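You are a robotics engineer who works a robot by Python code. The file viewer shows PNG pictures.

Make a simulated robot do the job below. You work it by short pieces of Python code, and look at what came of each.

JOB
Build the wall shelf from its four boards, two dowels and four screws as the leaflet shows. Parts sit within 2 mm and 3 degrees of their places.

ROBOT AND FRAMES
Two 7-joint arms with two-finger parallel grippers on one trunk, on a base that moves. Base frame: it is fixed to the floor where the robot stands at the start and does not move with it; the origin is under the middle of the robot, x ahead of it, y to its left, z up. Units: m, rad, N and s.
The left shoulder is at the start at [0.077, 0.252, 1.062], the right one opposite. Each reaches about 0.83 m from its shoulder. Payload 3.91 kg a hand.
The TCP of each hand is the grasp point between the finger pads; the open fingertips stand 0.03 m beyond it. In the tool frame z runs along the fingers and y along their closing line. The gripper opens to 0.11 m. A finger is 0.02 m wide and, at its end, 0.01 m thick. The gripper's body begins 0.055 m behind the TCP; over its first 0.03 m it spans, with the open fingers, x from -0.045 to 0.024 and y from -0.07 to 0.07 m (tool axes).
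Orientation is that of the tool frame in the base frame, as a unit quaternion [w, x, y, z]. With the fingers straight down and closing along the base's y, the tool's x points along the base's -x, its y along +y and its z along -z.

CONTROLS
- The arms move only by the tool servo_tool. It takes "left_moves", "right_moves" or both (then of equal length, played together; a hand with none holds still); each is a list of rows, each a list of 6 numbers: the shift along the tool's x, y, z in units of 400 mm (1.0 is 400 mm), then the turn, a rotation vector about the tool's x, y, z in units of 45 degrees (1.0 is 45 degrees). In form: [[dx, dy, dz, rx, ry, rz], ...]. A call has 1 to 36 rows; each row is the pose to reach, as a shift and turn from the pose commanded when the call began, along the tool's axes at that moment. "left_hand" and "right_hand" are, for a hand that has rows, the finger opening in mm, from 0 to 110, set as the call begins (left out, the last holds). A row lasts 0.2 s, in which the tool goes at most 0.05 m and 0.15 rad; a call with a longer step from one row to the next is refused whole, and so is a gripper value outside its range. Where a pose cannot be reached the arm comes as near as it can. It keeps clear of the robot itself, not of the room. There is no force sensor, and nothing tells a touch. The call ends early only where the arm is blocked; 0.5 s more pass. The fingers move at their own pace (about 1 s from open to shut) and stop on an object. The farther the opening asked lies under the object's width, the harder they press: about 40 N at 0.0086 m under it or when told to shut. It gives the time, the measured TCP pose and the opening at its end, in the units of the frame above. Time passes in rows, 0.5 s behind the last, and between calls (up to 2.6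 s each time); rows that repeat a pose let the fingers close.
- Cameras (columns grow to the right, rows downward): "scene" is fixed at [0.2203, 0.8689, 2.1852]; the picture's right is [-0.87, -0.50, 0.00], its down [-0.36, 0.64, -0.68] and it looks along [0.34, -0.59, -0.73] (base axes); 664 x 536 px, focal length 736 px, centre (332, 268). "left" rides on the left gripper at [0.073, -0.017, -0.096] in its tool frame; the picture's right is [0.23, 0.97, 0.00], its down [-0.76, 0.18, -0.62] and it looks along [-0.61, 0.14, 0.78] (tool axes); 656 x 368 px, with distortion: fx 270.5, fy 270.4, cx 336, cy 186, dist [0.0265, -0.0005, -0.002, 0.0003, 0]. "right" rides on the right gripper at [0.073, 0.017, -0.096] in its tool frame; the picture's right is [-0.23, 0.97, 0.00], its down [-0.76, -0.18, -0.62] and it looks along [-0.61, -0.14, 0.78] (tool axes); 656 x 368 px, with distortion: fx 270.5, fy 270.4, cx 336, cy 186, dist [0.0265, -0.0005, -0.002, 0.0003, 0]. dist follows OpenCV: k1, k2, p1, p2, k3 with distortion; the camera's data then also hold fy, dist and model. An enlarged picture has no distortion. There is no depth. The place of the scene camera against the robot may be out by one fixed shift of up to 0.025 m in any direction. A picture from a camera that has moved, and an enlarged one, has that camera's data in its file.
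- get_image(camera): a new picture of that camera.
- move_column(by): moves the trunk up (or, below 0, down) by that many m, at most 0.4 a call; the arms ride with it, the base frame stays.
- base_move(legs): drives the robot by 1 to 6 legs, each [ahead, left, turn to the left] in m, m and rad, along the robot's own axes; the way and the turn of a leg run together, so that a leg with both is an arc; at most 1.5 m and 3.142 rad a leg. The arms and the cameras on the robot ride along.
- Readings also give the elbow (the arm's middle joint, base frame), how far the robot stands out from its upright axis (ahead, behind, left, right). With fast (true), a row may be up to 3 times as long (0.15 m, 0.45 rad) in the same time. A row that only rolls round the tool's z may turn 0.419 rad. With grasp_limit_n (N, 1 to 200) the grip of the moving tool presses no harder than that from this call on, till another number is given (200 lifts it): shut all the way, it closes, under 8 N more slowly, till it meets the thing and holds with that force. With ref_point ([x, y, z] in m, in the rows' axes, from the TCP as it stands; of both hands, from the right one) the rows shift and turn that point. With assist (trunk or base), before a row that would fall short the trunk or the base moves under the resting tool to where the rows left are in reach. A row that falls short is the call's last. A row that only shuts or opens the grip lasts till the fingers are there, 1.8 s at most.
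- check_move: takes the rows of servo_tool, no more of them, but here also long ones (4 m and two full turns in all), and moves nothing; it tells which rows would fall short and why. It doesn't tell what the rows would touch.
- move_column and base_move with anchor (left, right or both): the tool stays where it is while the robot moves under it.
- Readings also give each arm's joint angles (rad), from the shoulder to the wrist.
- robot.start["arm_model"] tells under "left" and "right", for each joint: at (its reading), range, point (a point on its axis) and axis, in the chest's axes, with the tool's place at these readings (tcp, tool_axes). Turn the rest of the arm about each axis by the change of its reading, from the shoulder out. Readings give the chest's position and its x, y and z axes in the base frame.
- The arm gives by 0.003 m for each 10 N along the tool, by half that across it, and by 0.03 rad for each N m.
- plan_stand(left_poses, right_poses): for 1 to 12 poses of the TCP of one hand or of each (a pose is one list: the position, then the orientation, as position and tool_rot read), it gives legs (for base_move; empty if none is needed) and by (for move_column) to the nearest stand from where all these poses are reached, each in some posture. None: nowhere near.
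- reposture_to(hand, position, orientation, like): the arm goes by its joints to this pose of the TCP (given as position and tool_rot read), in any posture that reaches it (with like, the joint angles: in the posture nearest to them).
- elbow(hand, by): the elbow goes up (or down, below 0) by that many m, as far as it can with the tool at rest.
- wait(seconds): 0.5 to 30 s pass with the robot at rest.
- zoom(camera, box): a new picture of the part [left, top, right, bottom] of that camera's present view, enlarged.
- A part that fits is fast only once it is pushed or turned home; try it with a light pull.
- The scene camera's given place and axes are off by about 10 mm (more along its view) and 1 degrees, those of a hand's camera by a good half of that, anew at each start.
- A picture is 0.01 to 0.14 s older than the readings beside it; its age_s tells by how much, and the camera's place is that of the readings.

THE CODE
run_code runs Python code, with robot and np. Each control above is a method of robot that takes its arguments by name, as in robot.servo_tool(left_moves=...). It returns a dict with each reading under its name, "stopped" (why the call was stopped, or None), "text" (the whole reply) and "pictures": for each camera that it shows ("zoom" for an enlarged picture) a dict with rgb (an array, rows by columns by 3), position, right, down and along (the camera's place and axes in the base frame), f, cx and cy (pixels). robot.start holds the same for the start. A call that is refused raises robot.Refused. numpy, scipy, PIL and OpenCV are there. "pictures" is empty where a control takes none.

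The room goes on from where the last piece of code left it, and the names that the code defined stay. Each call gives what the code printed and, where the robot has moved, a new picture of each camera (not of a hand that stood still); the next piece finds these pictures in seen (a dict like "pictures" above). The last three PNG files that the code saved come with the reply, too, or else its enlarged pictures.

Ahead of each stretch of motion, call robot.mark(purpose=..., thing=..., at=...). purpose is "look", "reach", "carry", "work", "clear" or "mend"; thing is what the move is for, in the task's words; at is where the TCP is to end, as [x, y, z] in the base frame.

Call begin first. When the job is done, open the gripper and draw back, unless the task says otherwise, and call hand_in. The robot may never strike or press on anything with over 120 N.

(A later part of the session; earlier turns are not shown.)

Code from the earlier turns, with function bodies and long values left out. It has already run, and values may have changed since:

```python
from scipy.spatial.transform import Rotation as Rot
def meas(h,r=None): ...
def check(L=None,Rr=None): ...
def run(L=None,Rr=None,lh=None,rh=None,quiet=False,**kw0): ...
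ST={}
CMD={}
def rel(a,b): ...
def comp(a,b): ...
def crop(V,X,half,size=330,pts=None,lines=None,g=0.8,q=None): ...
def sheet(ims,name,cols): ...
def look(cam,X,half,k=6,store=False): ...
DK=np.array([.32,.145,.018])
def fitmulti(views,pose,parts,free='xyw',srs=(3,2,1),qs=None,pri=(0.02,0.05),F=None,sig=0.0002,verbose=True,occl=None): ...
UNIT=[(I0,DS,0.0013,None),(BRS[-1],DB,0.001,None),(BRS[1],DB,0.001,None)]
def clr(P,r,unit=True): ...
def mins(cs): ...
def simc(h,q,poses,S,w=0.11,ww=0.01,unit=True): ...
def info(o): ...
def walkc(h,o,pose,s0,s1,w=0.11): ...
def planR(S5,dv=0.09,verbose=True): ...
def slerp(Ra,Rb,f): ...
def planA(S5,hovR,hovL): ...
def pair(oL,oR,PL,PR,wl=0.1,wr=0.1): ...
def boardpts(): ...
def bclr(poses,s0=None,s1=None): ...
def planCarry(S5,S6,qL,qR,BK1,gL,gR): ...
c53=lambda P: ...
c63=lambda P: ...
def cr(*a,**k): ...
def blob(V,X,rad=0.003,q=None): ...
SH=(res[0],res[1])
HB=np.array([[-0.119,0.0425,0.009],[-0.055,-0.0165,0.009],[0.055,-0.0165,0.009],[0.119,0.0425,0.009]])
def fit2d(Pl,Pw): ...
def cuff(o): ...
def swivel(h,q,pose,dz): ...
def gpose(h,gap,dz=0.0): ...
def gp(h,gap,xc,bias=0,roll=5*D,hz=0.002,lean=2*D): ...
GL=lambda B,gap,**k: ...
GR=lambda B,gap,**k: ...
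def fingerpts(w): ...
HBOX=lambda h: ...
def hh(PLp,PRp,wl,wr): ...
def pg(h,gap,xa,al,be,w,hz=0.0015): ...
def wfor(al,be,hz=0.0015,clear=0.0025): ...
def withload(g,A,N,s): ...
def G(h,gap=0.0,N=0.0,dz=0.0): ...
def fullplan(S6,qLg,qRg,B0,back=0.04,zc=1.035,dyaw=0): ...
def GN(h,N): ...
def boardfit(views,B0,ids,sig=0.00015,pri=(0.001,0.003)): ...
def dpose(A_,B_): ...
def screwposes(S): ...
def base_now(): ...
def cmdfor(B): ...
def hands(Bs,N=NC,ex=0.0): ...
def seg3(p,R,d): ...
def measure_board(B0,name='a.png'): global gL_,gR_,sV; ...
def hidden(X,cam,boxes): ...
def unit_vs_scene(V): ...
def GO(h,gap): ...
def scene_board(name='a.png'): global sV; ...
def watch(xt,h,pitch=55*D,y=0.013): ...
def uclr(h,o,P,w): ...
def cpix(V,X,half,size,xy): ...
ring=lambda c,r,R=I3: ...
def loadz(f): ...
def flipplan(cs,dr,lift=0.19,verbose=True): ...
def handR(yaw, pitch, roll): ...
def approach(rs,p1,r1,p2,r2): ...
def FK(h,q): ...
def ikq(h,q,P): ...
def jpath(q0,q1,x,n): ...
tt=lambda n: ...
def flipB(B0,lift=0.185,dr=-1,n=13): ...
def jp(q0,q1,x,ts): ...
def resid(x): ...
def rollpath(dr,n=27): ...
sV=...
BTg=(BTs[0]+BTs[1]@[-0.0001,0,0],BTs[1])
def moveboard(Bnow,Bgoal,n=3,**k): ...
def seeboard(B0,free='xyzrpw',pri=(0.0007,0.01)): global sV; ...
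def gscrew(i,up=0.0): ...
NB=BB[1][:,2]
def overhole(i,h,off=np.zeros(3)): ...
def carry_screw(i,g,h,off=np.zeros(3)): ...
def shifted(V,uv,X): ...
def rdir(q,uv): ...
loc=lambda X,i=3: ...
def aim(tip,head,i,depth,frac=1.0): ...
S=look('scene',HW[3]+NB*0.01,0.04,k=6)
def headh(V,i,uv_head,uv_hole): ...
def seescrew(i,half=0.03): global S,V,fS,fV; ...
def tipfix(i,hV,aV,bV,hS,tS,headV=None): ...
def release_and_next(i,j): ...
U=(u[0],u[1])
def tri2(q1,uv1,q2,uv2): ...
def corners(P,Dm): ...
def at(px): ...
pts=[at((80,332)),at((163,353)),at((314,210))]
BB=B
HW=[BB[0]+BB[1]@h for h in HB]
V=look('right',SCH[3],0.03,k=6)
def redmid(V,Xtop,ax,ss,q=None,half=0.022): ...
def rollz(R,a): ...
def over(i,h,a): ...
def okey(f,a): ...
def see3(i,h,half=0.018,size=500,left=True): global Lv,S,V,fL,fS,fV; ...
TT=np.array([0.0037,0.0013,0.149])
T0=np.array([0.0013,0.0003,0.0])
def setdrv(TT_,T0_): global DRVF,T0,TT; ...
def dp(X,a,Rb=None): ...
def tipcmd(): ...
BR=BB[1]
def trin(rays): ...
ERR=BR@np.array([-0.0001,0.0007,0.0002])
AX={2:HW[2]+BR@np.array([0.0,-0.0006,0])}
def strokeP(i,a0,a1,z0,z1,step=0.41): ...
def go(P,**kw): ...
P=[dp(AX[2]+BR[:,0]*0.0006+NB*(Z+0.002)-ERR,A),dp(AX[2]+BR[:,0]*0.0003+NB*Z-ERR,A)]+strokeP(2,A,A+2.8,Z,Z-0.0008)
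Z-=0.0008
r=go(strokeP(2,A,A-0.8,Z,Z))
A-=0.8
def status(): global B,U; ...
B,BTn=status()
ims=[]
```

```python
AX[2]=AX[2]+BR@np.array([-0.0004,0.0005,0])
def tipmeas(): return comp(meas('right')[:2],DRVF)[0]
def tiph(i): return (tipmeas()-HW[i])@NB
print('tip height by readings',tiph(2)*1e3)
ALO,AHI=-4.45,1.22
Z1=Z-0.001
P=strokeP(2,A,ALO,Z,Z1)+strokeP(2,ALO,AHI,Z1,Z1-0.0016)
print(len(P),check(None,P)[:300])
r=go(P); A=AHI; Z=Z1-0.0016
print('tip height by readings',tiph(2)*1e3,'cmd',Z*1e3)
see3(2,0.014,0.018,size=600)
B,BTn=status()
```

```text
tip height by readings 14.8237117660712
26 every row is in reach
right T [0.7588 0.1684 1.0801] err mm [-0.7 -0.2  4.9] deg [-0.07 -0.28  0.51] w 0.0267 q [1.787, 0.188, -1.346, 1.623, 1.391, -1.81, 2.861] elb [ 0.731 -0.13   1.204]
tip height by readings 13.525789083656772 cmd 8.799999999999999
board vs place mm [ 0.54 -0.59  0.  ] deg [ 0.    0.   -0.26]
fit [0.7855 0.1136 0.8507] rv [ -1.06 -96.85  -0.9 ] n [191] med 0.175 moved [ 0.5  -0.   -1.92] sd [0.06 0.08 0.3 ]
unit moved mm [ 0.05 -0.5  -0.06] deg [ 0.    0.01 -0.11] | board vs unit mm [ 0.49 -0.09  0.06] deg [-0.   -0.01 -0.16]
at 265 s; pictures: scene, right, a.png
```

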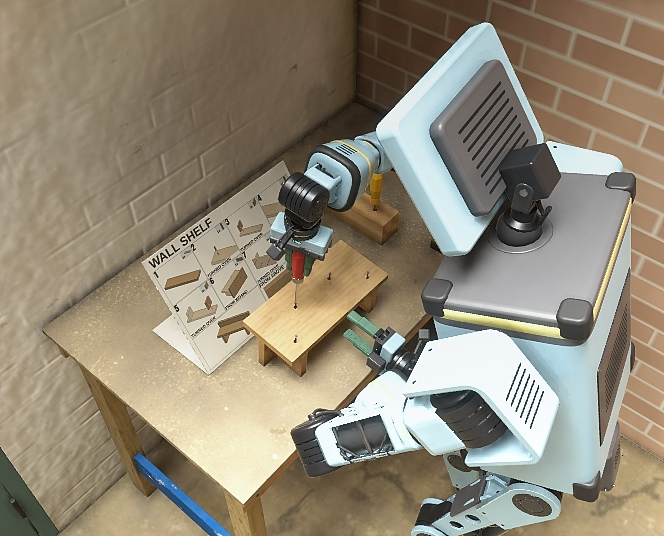

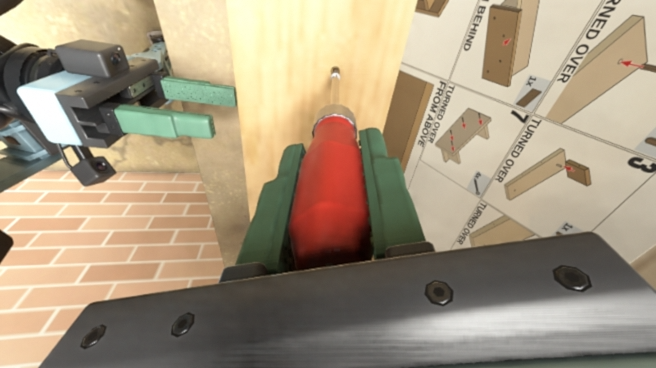

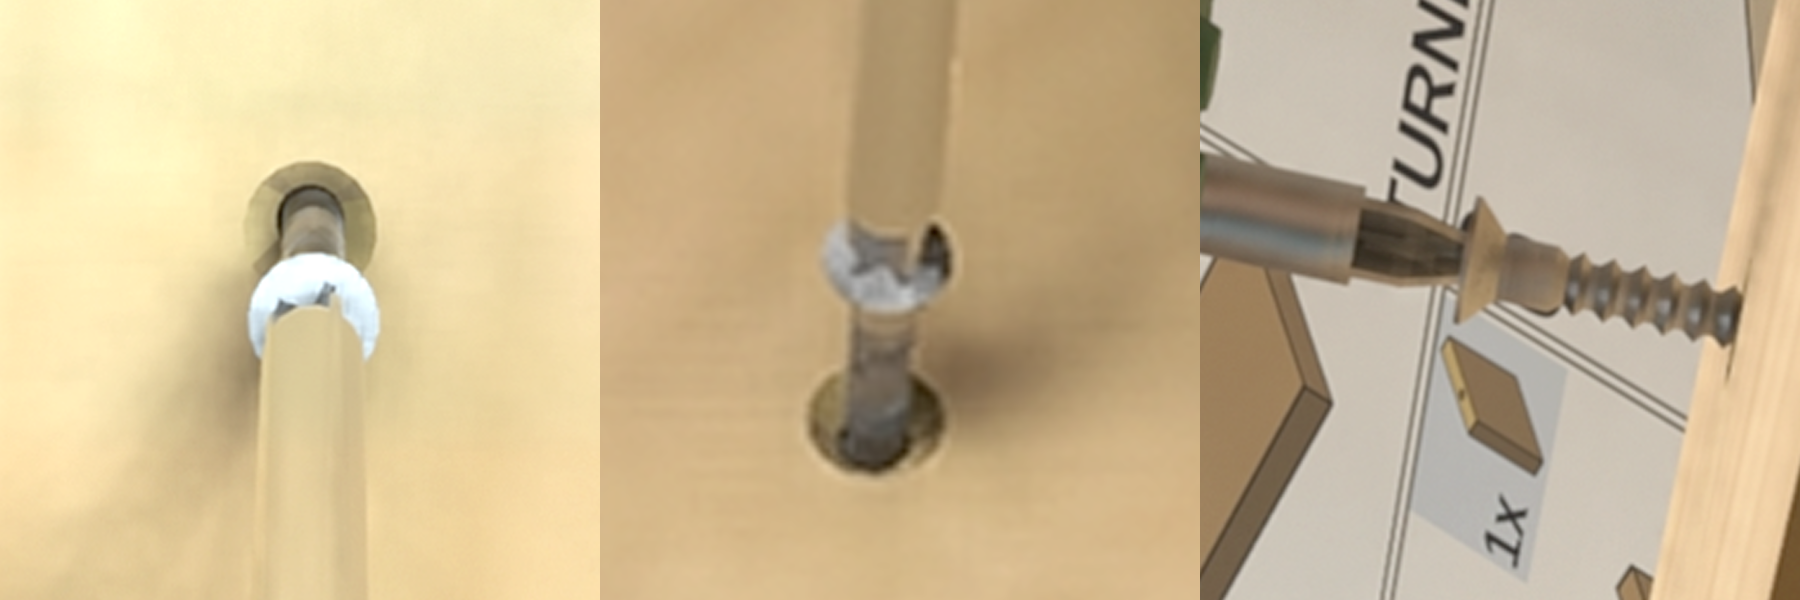

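```python
ADV=0.00158
def cycles(i,n,adv=ADV,over=None,stop_h=None):
    global A,Z
    for k in range(n):
        P=strokeP(i,A,ALO,Z,Z)+strokeP(i,ALO,AHI,Z,Z-adv)
        r=go(P,quiet=True)
        if r is None: return False
        A=AHI; Z-=adv
        p,R=meas('right')[:2]; er=Rot.from_matrix(CMD['right'][1].T@R).as_rotvec()
        h=tiph(i); lat=BR.T@(tipmeas()-tipcmd())
        print('t %.0f tip %.2f cmd %.2f over %.2f lat %s rollerr %.2f w %.4f q %s'%(ST['clock'],h*1e3,Z*1e3,(h-Z)*1e3,(lat[:2]*1e3).round(1),np.degrees(er[2]),ST['right_width'],np.round(ST['right_joint angles'],2)))
        if r['stopped'] or 'short' in r['text'] or not (0.002<h-Z<0.010): print('check'); return False
    return True
cycles(2,5)
see3(2,0.008,0.018,size=600)
B,BTn=status()
```

```text
t 271 tip 11.51 cmd 7.22 over 4.29 lat [ 0.8 -0.3] rollerr -0.42 w 0.0267 q [ 1.79  0.19 -1.36  1.62  1.39 -1.8   2.86]
t 277 tip 8.86 cmd 5.64 over 3.22 lat [-0.3 -1. ] rollerr -0.52 w 0.0267 q [ 1.79  0.19 -1.37  1.62  1.4  -1.8   2.86]
t 283 tip 7.94 cmd 4.06 over 3.88 lat [-0.1 -2. ] rollerr -0.49 w 0.0267 q [ 1.79  0.2  -1.36  1.63  1.39 -1.79  2.86]
t 289 tip 7.02 cmd 2.48 over 4.54 lat [-0.3 -2.7] rollerr -0.35 w 0.0267 q [ 1.78  0.19 -1.36  1.62  1.38 -1.8   2.86]
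t 296 tip 7.09 cmd 0.90 over 6.19 lat [ 0.4 -1.4] rollerr -0.57 w 0.0267 q [ 1.78  0.2  -1.37  1.63  1.39 -1.78  2.86]
board vs place mm [ 0.93 -0.36 -0.  ] deg [ 0.    0.   -0.42]
fit [0.7861 0.1134 0.8507] rv [ -1.28 -96.85  -1.09] n [189] med 0.23 moved [ 1.04 -0.24 -6.4 ] sd [0.08 0.13 0.42]
unit moved mm [-0.07 -1.04 -0.13] deg [ 0.    0.04 -0.36] | board vs unit mm [1.   0.69 0.13] deg [-0.   -0.04 -0.05]
at 295 s; pictures: scene, right, a.png
```

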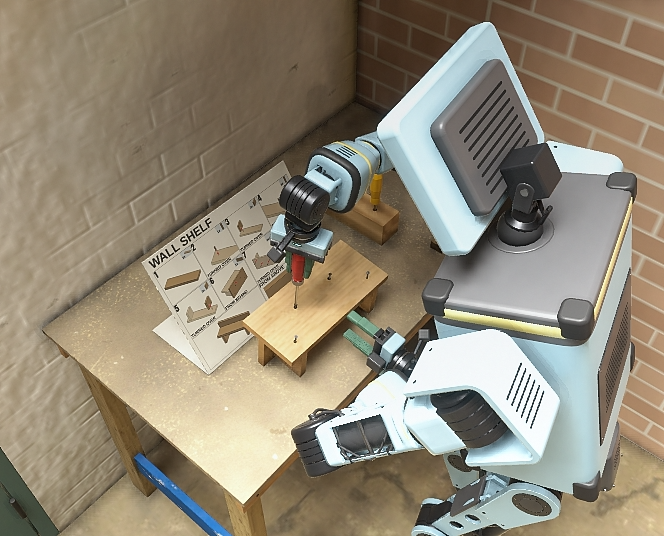

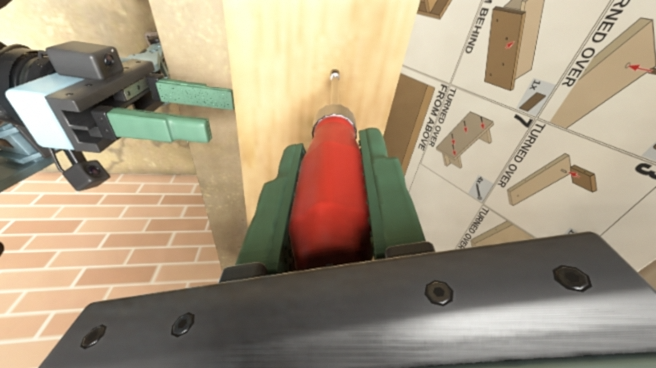

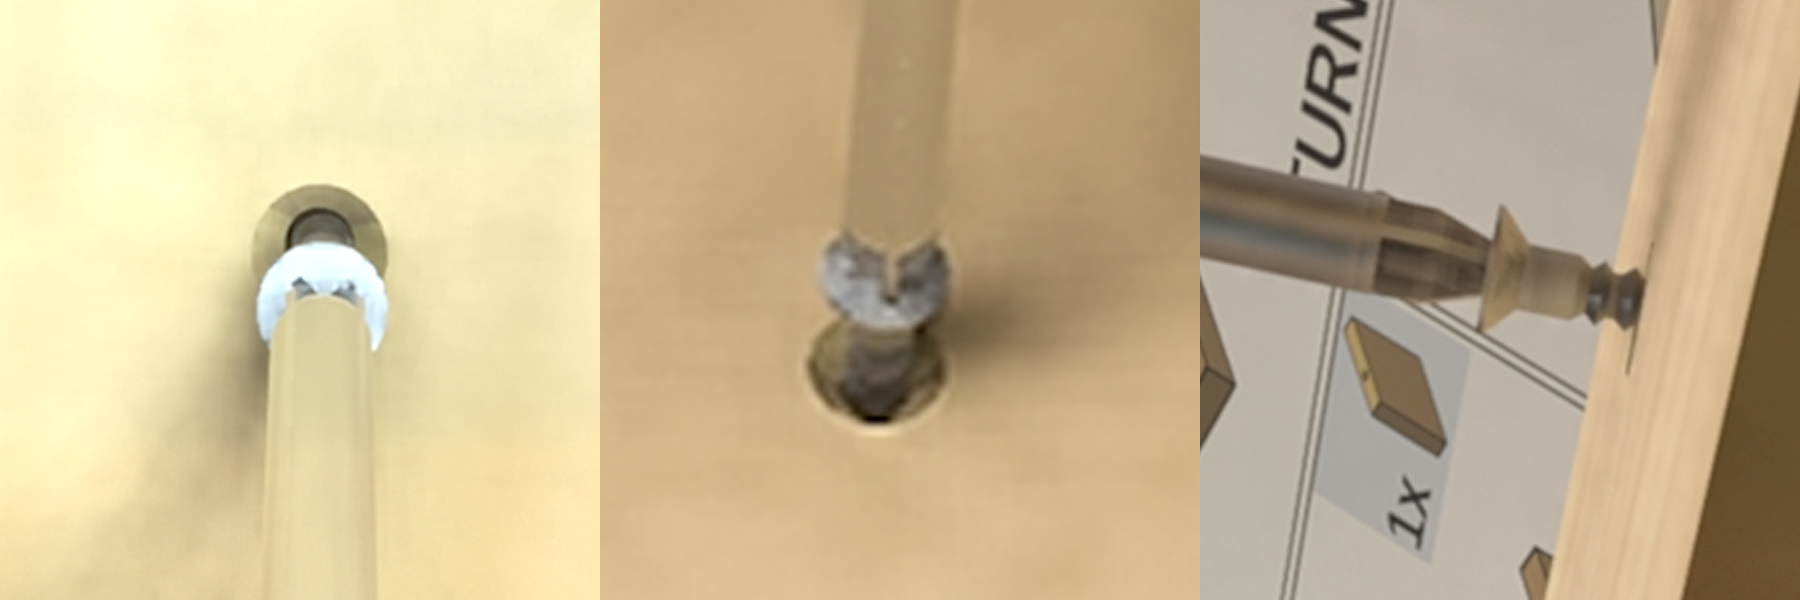

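```python
cycles(2,5,adv=0.0015)
see3(2,0.002,0.012,size=600)
B,BTn=status()
```

```text
t 302 tip 3.63 cmd -0.60 over 4.23 lat [ 0.7 -2.2] rollerr -0.81 w 0.0267 q [ 1.78  0.2  -1.37  1.63  1.38 -1.78  2.85]
t 308 tip 3.66 cmd -2.10 over 5.76 lat [ 1.  -1.4] rollerr -0.17 w 0.0267 q [ 1.78  0.2  -1.37  1.63  1.38 -1.78  2.87]
t 314 tip 3.68 cmd -3.60 over 7.28 lat [ 0.9 -1.6] rollerr -0.34 w 0.0267 q [ 1.77  0.19 -1.37  1.62  1.37 -1.78  2.86]
t 320 tip 2.19 cmd -5.10 over 7.29 lat [ 0.7 -1.9] rollerr -0.08 w 0.0267 q [ 1.77  0.19 -1.37  1.62  1.37 -1.78  2.86]
t 326 tip -0.59 cmd -6.60 over 6.01 lat [ 0.5 -1.6] rollerr 0.09 w 0.0267 q [ 1.77  0.2  -1.38  1.63  1.37 -1.77  2.87]
board vs place mm [ 1.05 -0.89 -0.  ] deg [ 0.    0.   -0.48]
fit [0.7865 0.1137 0.8507] rv [ -1.43 -96.85  -1.22] n [190] med 0.196 moved [ 1.47  0.11 -9.6 ] sd [0.06 0.1  0.33]
unit moved mm [ 0.37 -1.46 -0.18] deg [ 0.    0.07 -0.55] | board vs unit mm [0.68 0.58 0.18] deg [-0.   -0.07  0.06]
at 326 s; pictures: scene, right, a.png
```

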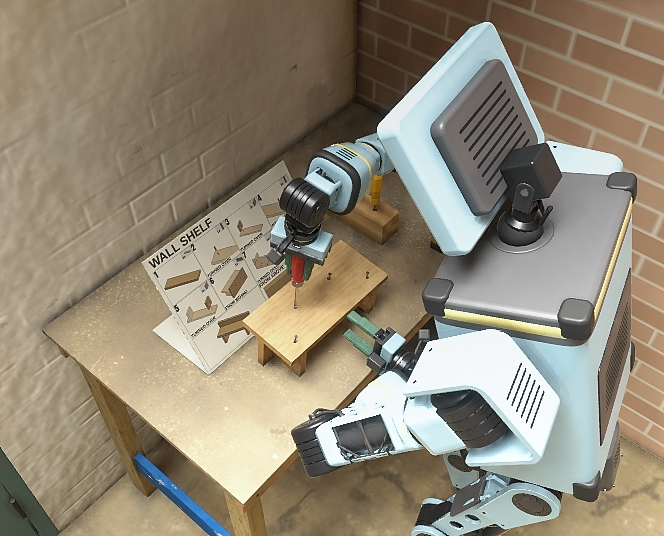

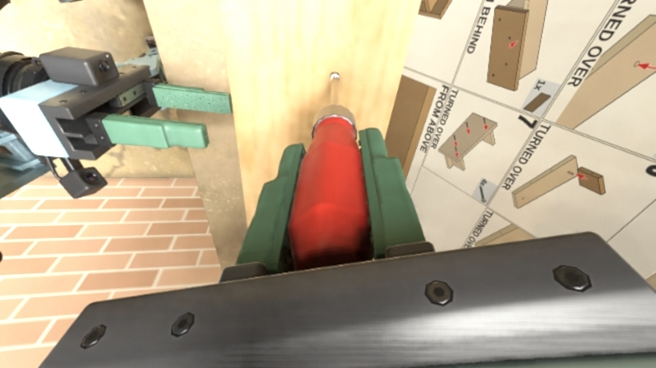

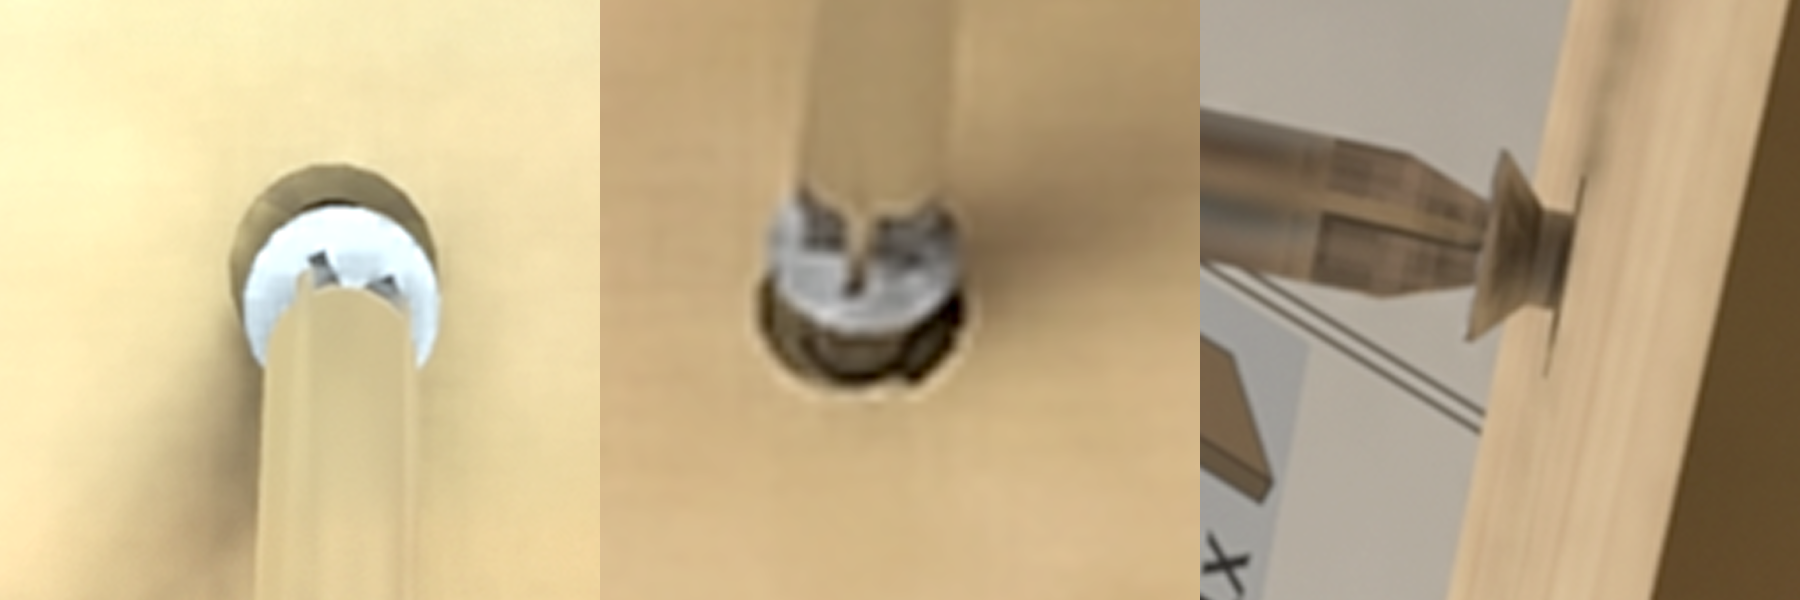

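```python
def cycle(i,z_back,z_end,a1=None,a0=None):
    global A,Z
    a1=AHI if a1 is None else a1; a0=ALO if a0 is None else a0
    P=strokeP(i,A,a0,Z,z_back)+strokeP(i,a0,a1,z_back,z_end)
    r=go(P,quiet=True)
    if r is None: return False
    A=a1; Z=z_end
    return rpt(i,r)
def rpt(i,r):
    p,R=meas('right')[:2]; er=Rot.from_matrix(CMD['right'][1].T@R).as_rotvec()
    h=tiph(i); lat=BR.T@(tipmeas()-tipcmd())
    print('t %.0f tip %.2f cmd %.2f over %.2f lat %s rollerr %.2f w %.4f q %s'%(ST['clock'],h*1e3,Z*1e3,(h-Z)*1e3,(lat[:2]*1e3).round(1),np.degrees(er[2]),ST['right_width'],np.round(ST['right_joint angles'],2)))
    return not(r['stopped'] or 'short' in r['text'])
AX[2]=AX[2]+BR@np.array([0.0004,-0.0002,0])
ok=cycle(2,-0.0097,-0.0112)
see3(2,0.002,0.012,size=600)
```

```text
t 332 tip -2.18 cmd -11.20 over 9.02 lat [ 0.7 -2. ] rollerr -0.98 w 0.0267 q [ 1.78  0.2  -1.38  1.63  1.37 -1.77  2.85]
at 332 s; pictures: scene, a.png
```

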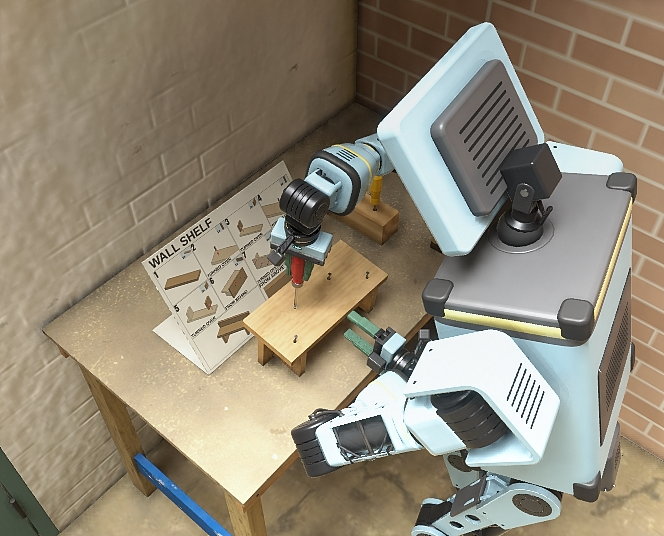

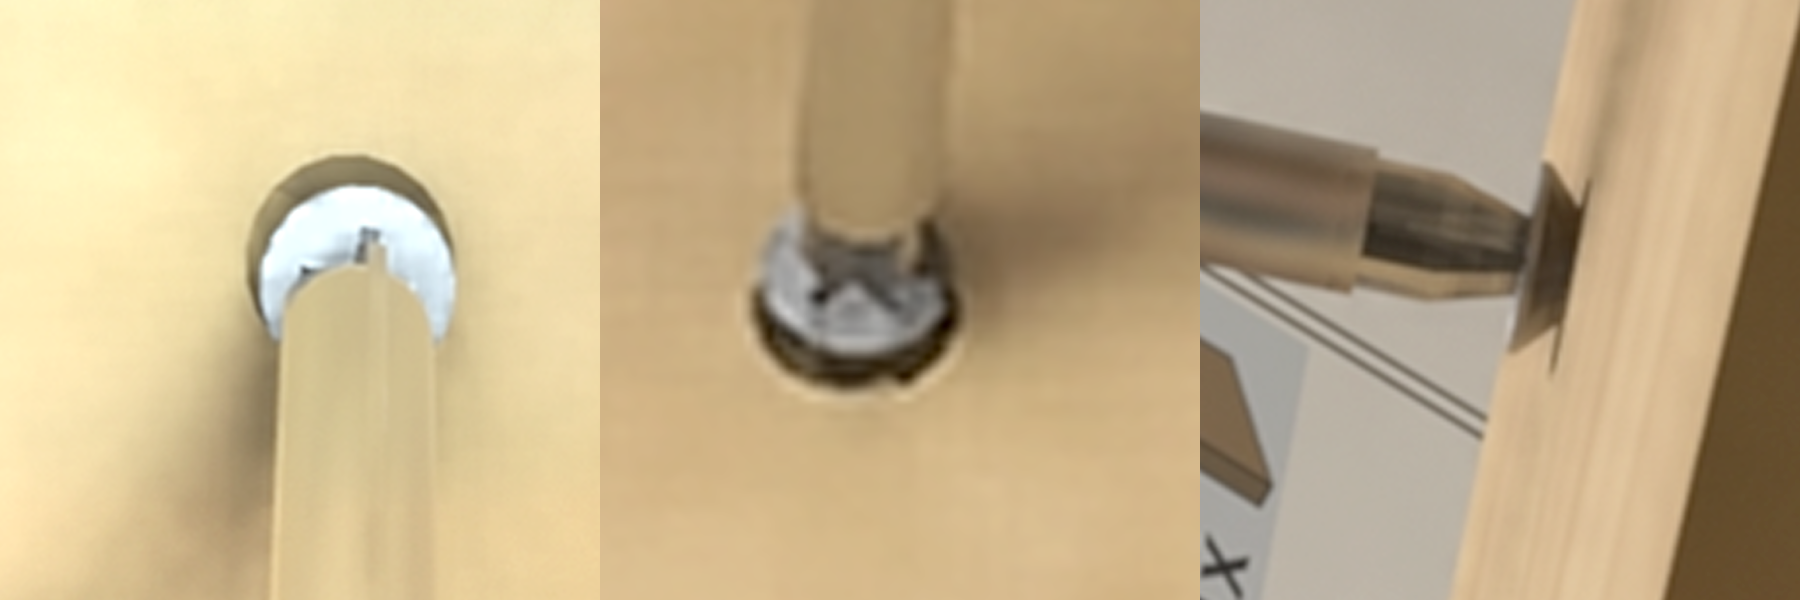

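```python
ok=cycle(2,-0.0125,-0.014)
see3(2,0.001,0.012,size=600)
```

```text
t 338 tip -4.27 cmd -14.00 over 9.73 lat [ 0.3 -2. ] rollerr -0.98 w 0.0267 q [ 1.76  0.2  -1.38  1.63  1.36 -1.77  2.85]
at 338 s; pictures: scene, a.png
```

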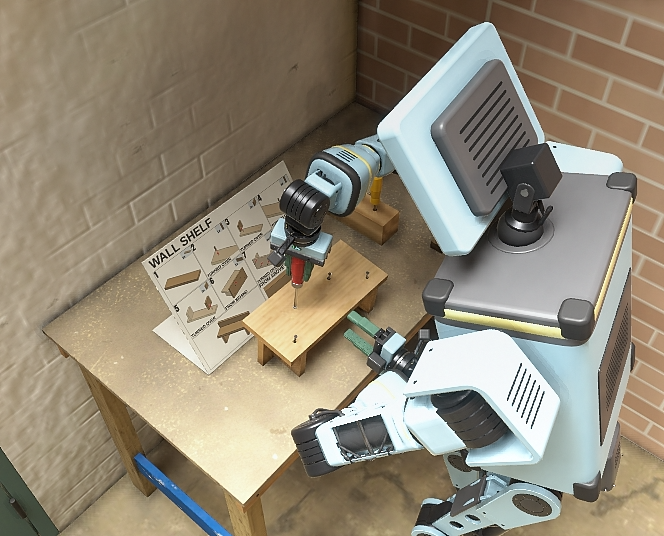

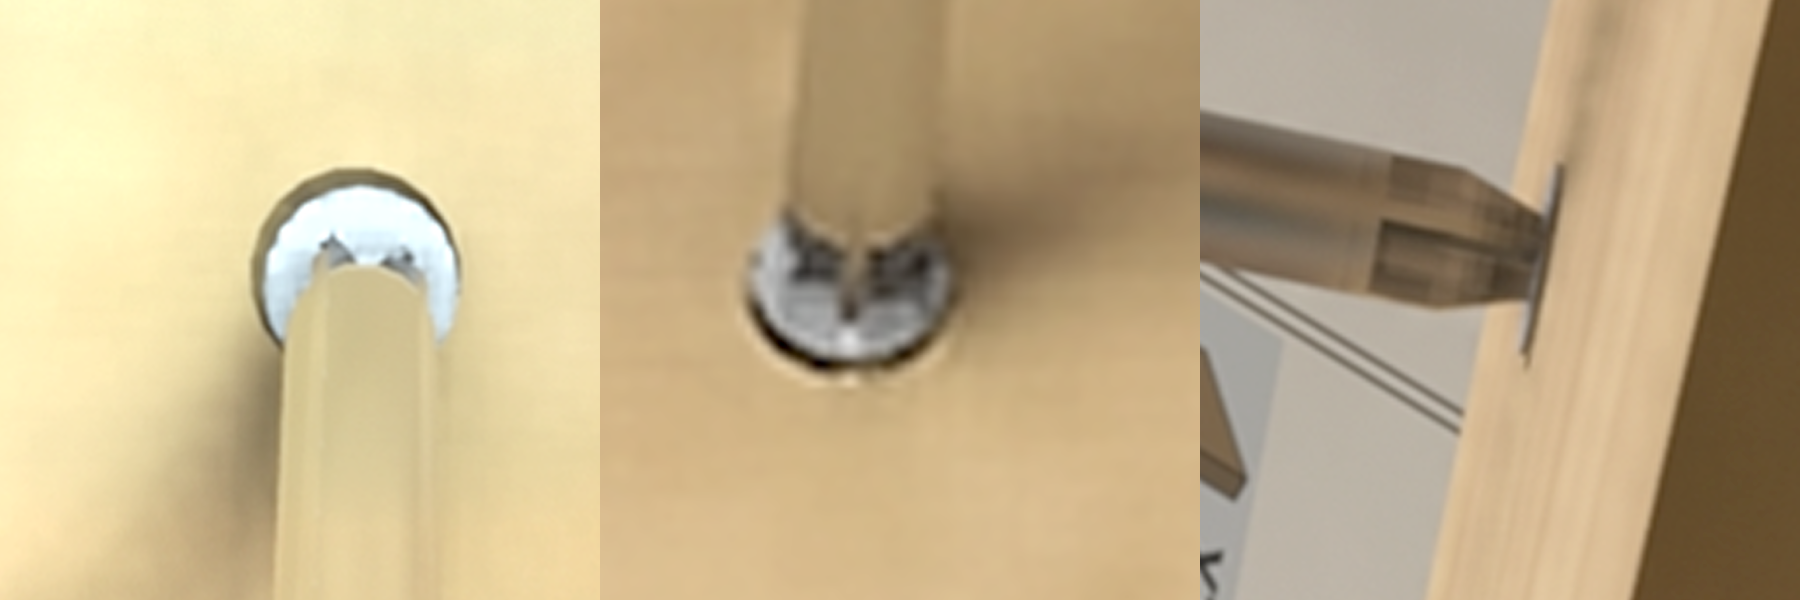

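```python
ok=cycle(2,-0.0148,-0.0152,a0=-1.6,a1=-0.38)
see3(2,0.001,0.012,size=600)
```

```text
t 340 tip -5.15 cmd -15.20 over 10.05 lat [ 0.9 -2.7] rollerr -1.13 w 0.0272 q [ 1.83  0.21 -1.46  1.64  1.41 -1.69  1.26]
at 340 s; pictures: scene, right, a.png
```

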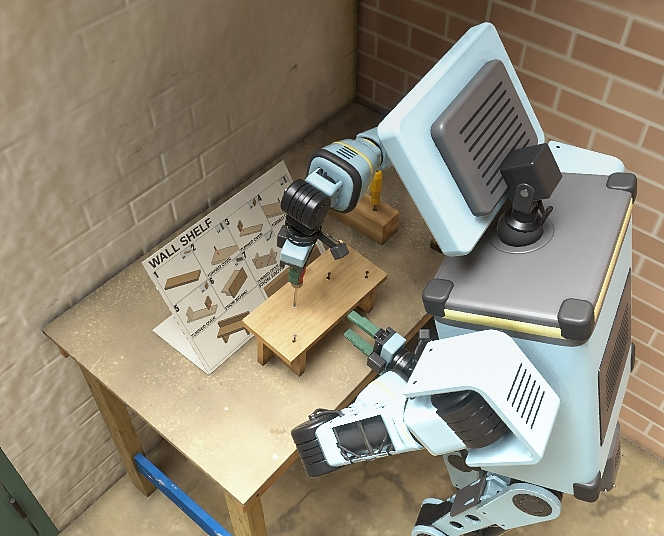

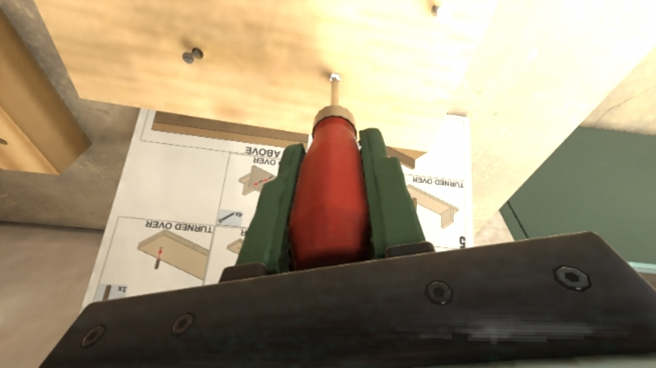

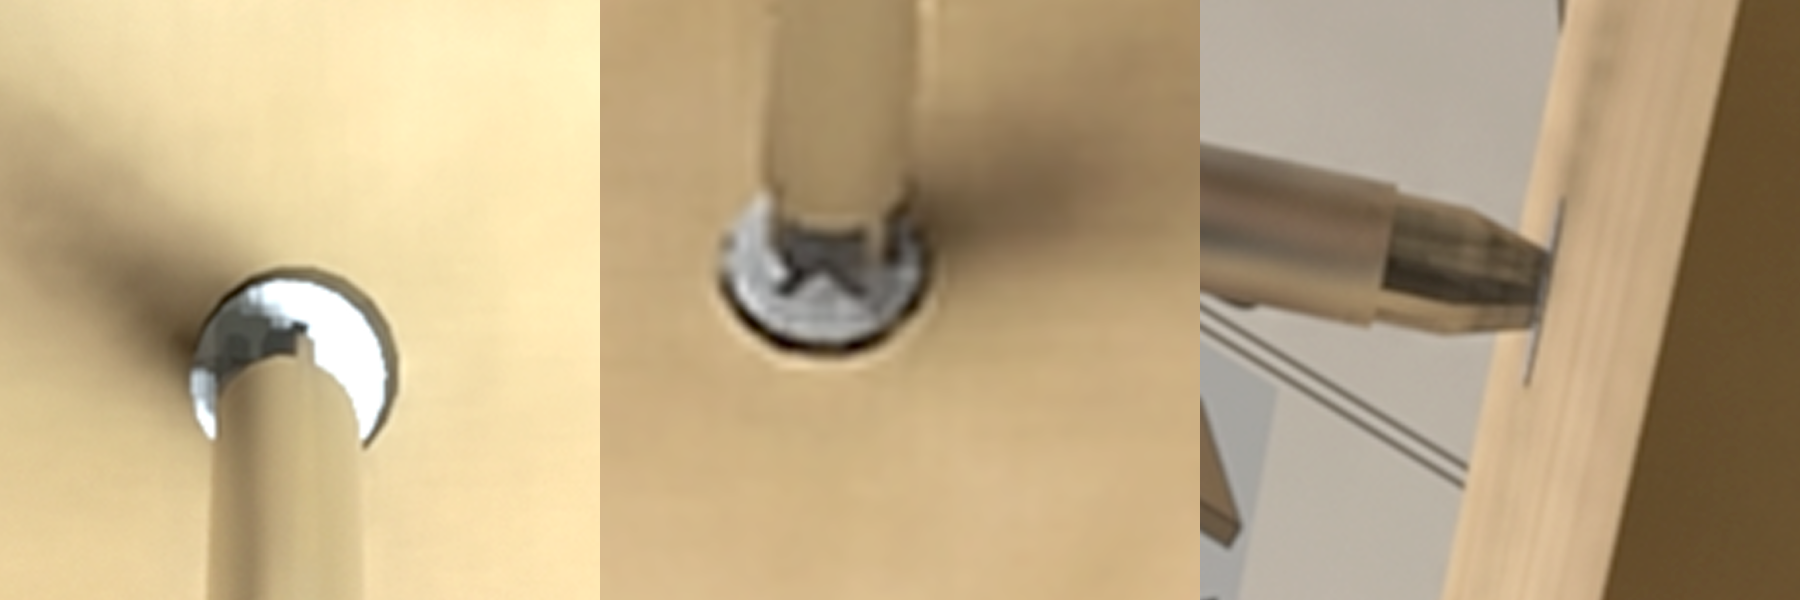

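```python
B,BTn=status()
ims=[]
for X_ in pts: ims.append(cr(sV,X_+[0,0,0.008],0.018,size=400,pts=[X_]))
for i in (0,1,3): ims.append(cr(sV,HW[i]+NB*0.01,0.018,size=400,pts=[B[0]+B[1]@HB[i],B[0]+B[1]@HB[i]+NB*0.0193]))
sheet(ims,'a.png',3)
```

```text
board vs place mm [ 1.17 -2.82 -0.  ] deg [ 0.    0.   -0.53]
fit [0.7874 0.114  0.8507] rv [ -1.48 -96.85  -1.26] n [191] med 0.221 moved [  2.41   0.36 -10.52] sd [0.06 0.07 0.34]
unit moved mm [ 0.66 -2.39 -0.29] deg [ 0.    0.07 -0.6 ] | board vs unit mm [ 0.52 -0.43  0.29] deg [ 0.   -0.07  0.06]
at 340 s; pictures: a.png
```

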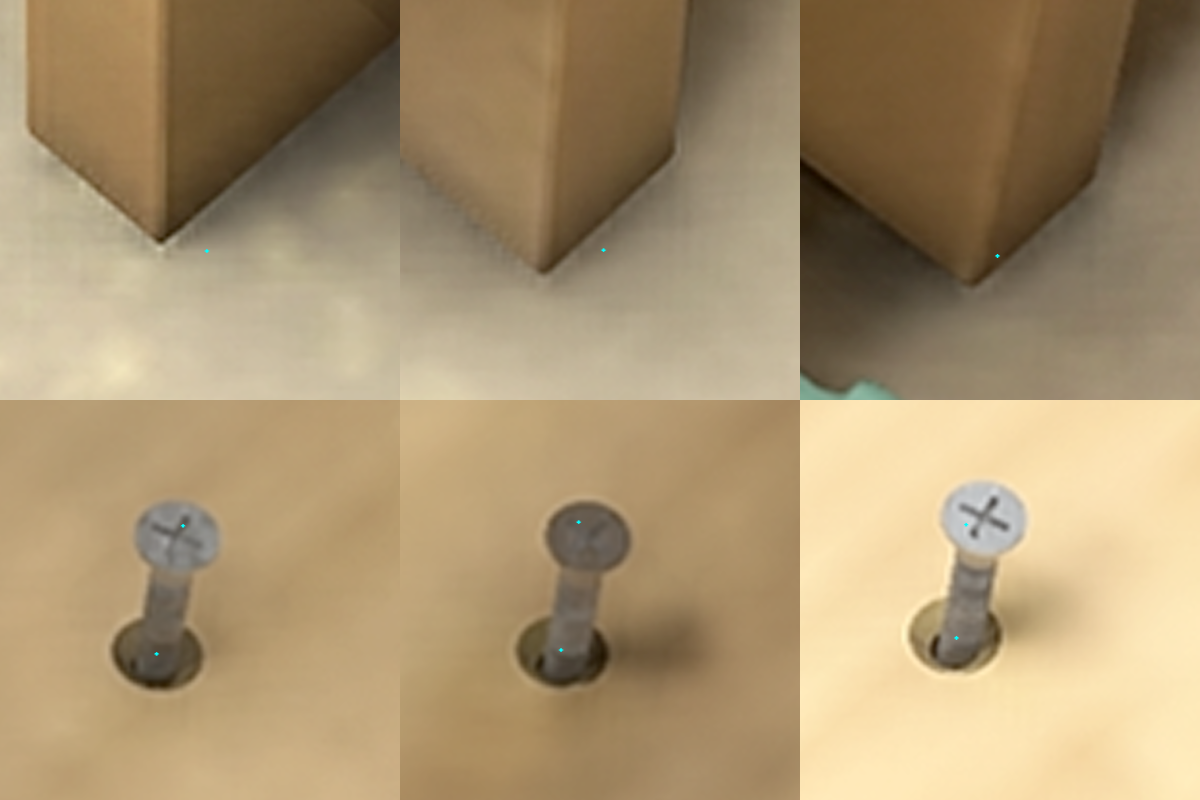

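```python
def rehome(B_):
    global BB,HW,BR
    BB=B_; HW=[BB[0]+BB[1]@h for h in HB]
rehome(B)
print('tip cmd vs hole',BR.T@(tipcmd()+ERR-HW[2])*1e3,'tip meas vs hole',BR.T@(tipmeas()-HW[2])*1e3)
see3(2,0.001,0.012,size=600); Vp,Sp=V,S; a0=cr(S,HW[2],0.008,size=450)
AX[2]=AX[2]+BR@np.array([0.0,-0.0005,0])
r=go(strokeP(2,A,A+0.25,Z,Z-0.0005)); A+=0.25; Z-=0.0005; rpt(2,r)
see3(2,0.001,0.012,size=600)
B,BTn=status()
sheet([a0,cr(S,HW[2],0.008,size=450),cr(V,HW[2],0.008,size=450),cr(Lv,HW[2],0.008,size=450)],'a.png',4)
```

```text
tip cmd vs hole [ -0.5579   3.4047 -15.2   ] tip meas vs hole [ 0.411   0.0463 -5.145 ]
right T [0.7642 0.1694 1.0602] err mm [ 0.5 -0.3  9.1] deg [ 0.41 -0.56  0.91] w 0.0272 q [1.829, 0.215, -1.459, 1.637, 1.412, -1.686, 1.515] elb [ 0.737 -0.137  1.217]
t 341 tip -6.87 cmd -15.70 over 8.83 lat [ 1.1 -3. ] rollerr -0.85 w 0.0272 q [ 1.83  0.22 -1.46  1.64  1.41 -1.69  1.52]
board vs place mm [ 1.18 -2.77 -0.  ] deg [ 0.    0.   -0.56]
fit [0.7874 0.114  0.8507] rv [ -1.49 -96.85  -1.27] n [189] med 0.216 moved [  2.39   0.39 -10.69] sd [0.05 0.07 0.32]
unit moved mm [ 0.69 -2.37 -0.28] deg [ 0.    0.07 -0.61] | board vs unit mm [ 0.5  -0.39  0.28] deg [ 0.   -0.07  0.05]
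at 341 s; pictures: scene, right, a.png
```

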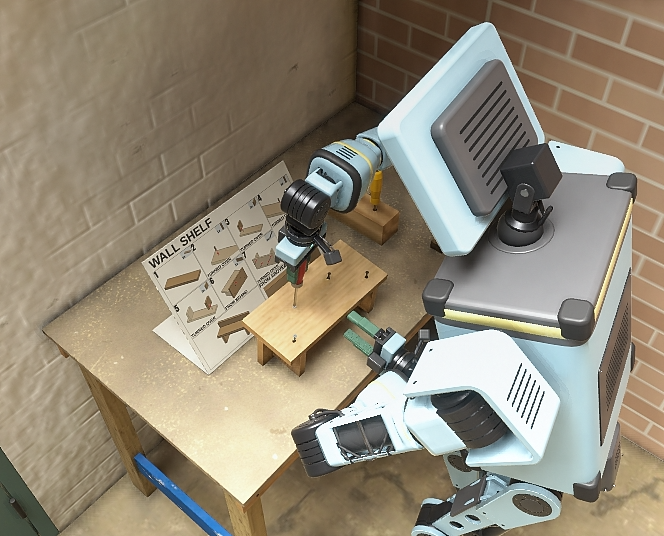

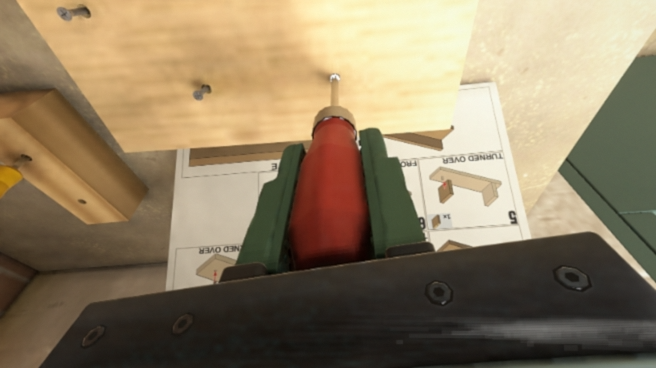

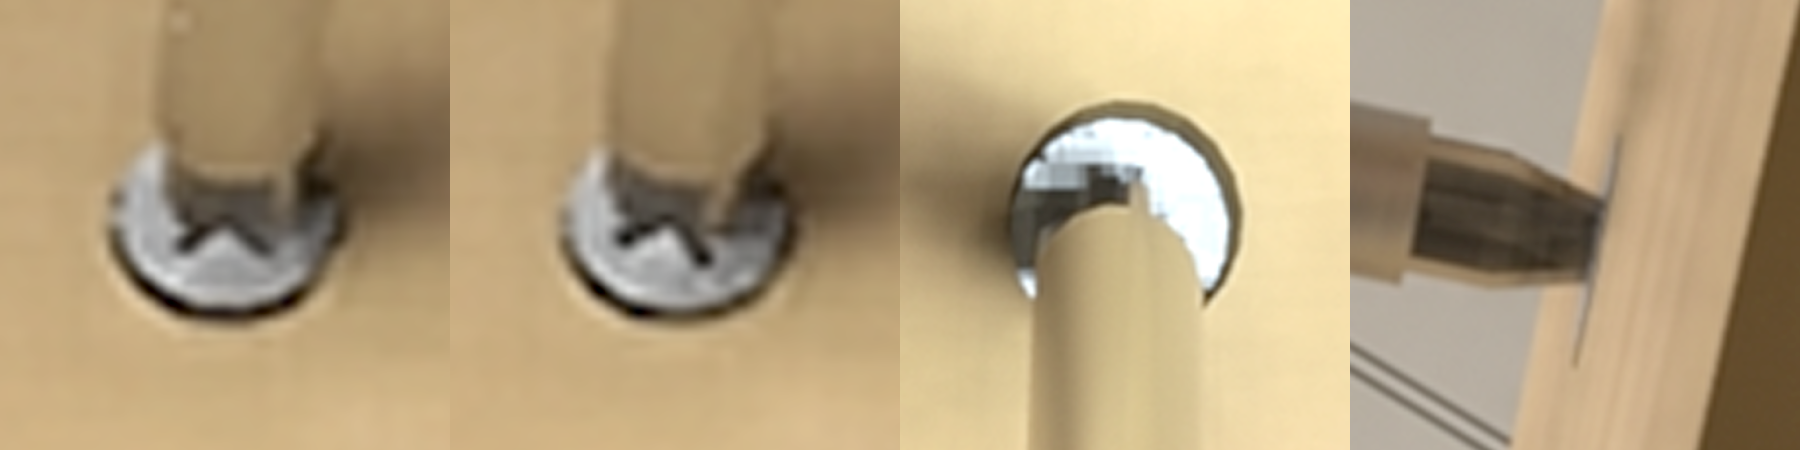

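```python
def rollerr():
    p,R=meas('right')[:2]; return np.degrees(Rot.from_matrix(CMD['right'][1].T@R).as_rotvec()[2])
ims=[]
for k in range(3):
    r=go(strokeP(2,A,A+0.4,Z,Z-0.0003),quiet=True); A+=0.4; Z-=0.0003; rpt(2,r)
    S=look('scene',HW[2],0.02,k=6); ims.append(cr(S,HW[2],0.008,size=400))
    B=seeboard(BB,free='xyw',pri=(0.02,0.05))
    dw=np.degrees(Rot.from_matrix(BB[1].T@B[1]).as_rotvec()[2])
    if rollerr()<-1.7 or abs(dw)>0.7: break
see3(2,0.001,0.012,size=600)
sheet(ims+[cr(Lv,HW[2],0.008,size=400)],'a.png',4)
```

```text
t 342 tip -5.36 cmd -16.00 over 10.64 lat [ 1.1 -2.4] rollerr -0.96 w 0.0267 q [ 1.81  0.21 -1.43  1.64  1.39 -1.72  1.91]
board vs place mm [ 1.26 -1.39 -0.  ] deg [ 0.    0.   -0.63]
t 342 tip -6.25 cmd -16.30 over 10.05 lat [ 0.9 -1.9] rollerr -1.24 w 0.0268 q [ 1.8   0.2  -1.42  1.62  1.39 -1.74  2.3 ]
board vs place mm [ 1.3  -1.45 -0.  ] deg [ 0.    0.   -0.62]
t 343 tip -7.48 cmd -16.60 over 9.12 lat [ 1.1 -2.2] rollerr -1.39 w 0.0270 q [ 1.78  0.2  -1.4   1.62  1.37 -1.75  2.7 ]
board vs place mm [ 1.32 -1.5  -0.  ] deg [ 0.    0.   -0.65]
at 343 s; pictures: scene, right, a.png
```

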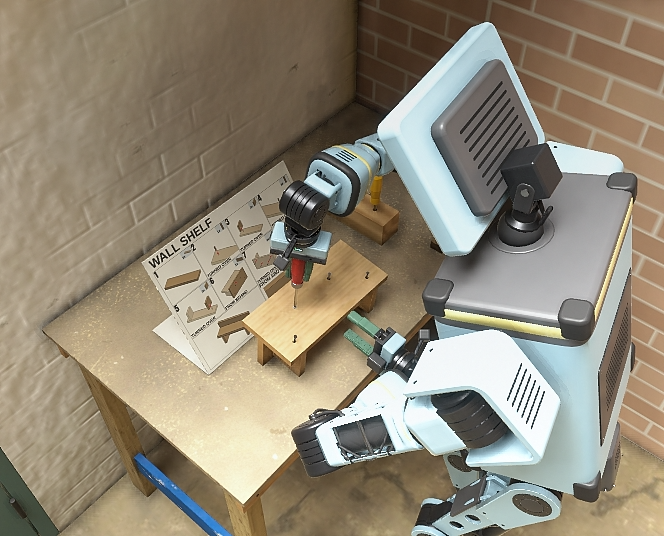

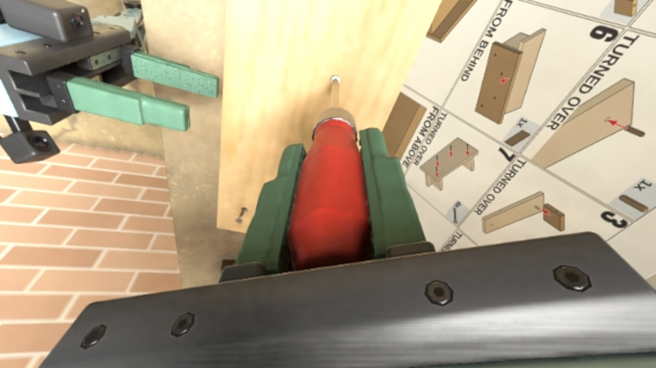

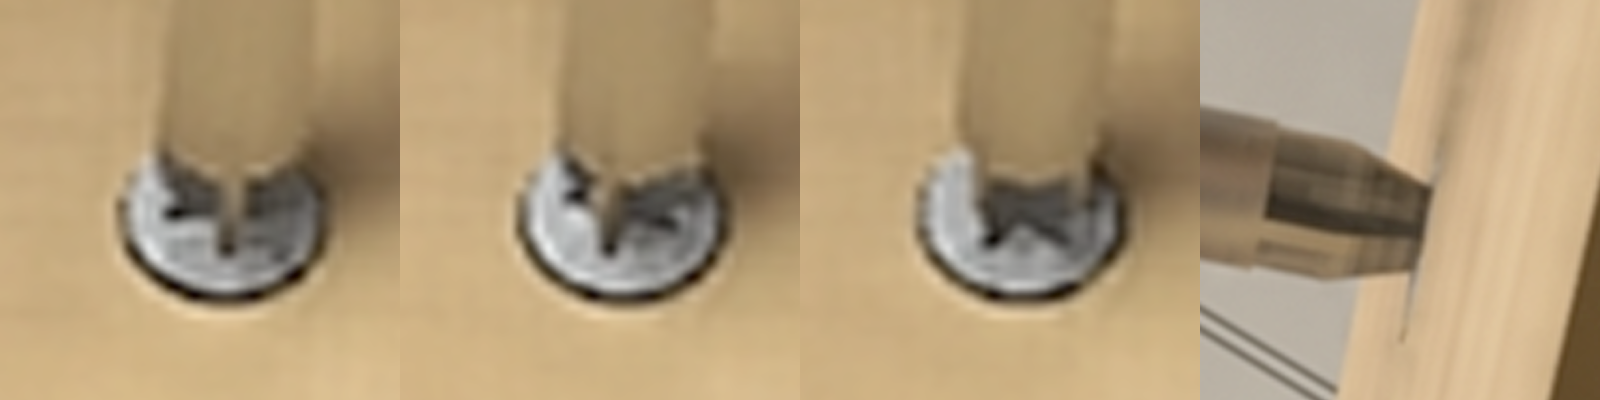

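```python
a0=cr(S,HW[2],0.008,size=400)
r=go(strokeP(2,A,A+0.2,Z,Z-0.0005),quiet=True); A+=0.2; Z-=0.0005; rpt(2,r)
B,BTn=status()
see3(2,0.001,0.012,size=600)
sheet([a0,cr(S,HW[2],0.008,size=400),cr(V,HW[2],0.008,size=400),cr(Lv,HW[2],0.008,size=400)],'a.png',4)
```

```text
t 344 tip -8.96 cmd -17.10 over 8.14 lat [ 2.5 -1.5] rollerr -0.49 w 0.0271 q [ 1.76  0.2  -1.38  1.63  1.36 -1.76  2.9 ]
board vs place mm [ 1.59  0.11 -0.  ] deg [ 0.    0.   -2.01]
fit [0.7844 0.1139 0.8507] rv [ -2.24 -96.84  -1.94] n [101] med 0.227 moved [ -0.66   0.33 -26.27] sd [0.08 0.07 0.74]
unit moved mm [0.94 0.65 0.08] deg [ 0.    0.18 -1.49] | board vs unit mm [ 0.67 -0.52 -0.08] deg [ 0.   -0.18 -0.52]
at 345 s; pictures: scene, right, a.png
```

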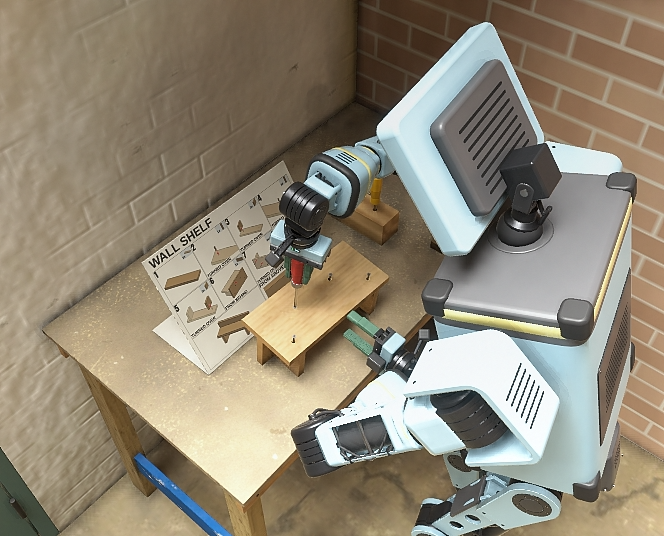

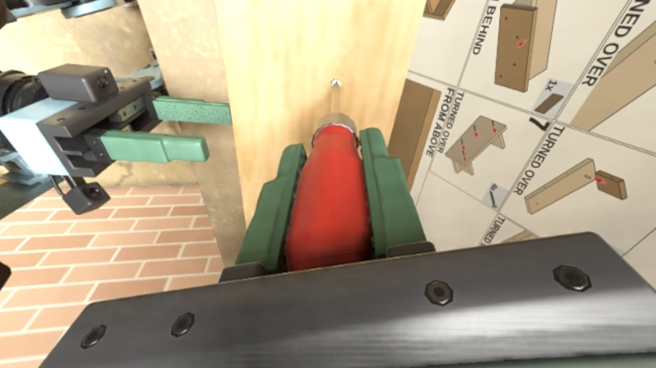

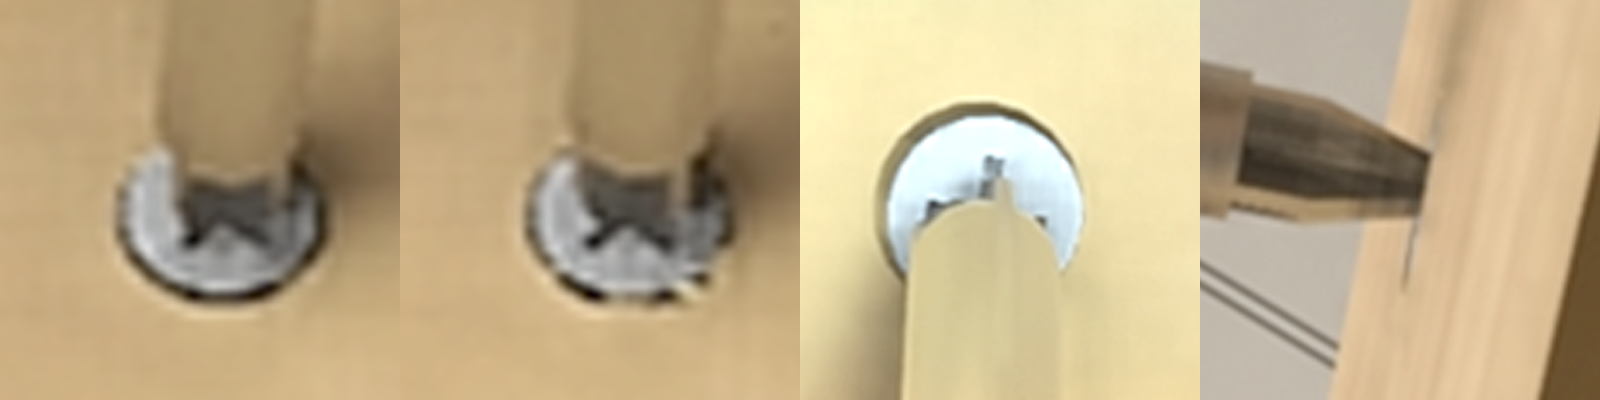

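```python
def status():
    global B,U,sV
    B=seeboard(BB,free='xyw',pri=(0.02,0.05)); B=seeboard(B,free='xyw',pri=(0.02,0.05))
    U0=comp(B,rel(BTg,SH))
    parts=list(UNIT)+[(rel(SH,BTg),DK,0.0,lambda *a,**k:False)]
    u=fitmulti([sV],U0,parts,free='xyw',pri=(0.02,0.0005)); U=(u[0],u[1]); BTn=comp(U,rel(SH,BTg))
    print('unit moved',dpose(BTn,BTg),'| board vs unit',dpose(B,BTn))
    return B,BTn
B,BTn=status(); rehome(B)
p,R=meas('right')[:2]
V2=look('right',p+R[:,2]*0.07,0.06,k=6); S2=look('scene',p+R[:,2]*0.08,0.09,k=6)
ax=[(p+R@(T0-(TT-T0)*0.27),p+R@TT)]
a,fs2=crop(S2,p+R[:,2]*0.08,0.075,size=800,lines=ax); b,fv2=crop(V2,p+R[:,2]*0.05,0.05,size=800,lines=ax)
sheet([a,b],'a.png',2)
print('tip in tool if in recess',R.T@(HW[2]-NB*0.003-p)*1e3)
sheet([cr(sV,HW[i]+NB*0.01,0.018,size=400,pts=[HW[i],HW[i]+NB*0.0193]) for i in (0,1,3)],'b.png',3)
```

```text
board vs place mm [ 1.59  0.12 -0.  ] deg [ 0.    0.   -2.01]
board vs place mm [ 1.59  0.12 -0.  ] deg [ 0.    0.   -2.01]
fit [0.7855 0.1134 0.8507] rv [ -2.57 -96.83  -2.59] n [191] med 0.146 moved [ 0.55 -1.22 -1.93] sd [0.05 0.07 0.35]
unit moved mm [ 0.43 -0.45 -0.07] deg [-0.    0.01 -2.12] | board vs unit mm [1.14 0.62 0.07] deg [ 0.   -0.01  0.11]
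tip in tool if in recess [  0.9983  -0.5829 143.5381]
at 345 s; pictures: a.png, b.png
```

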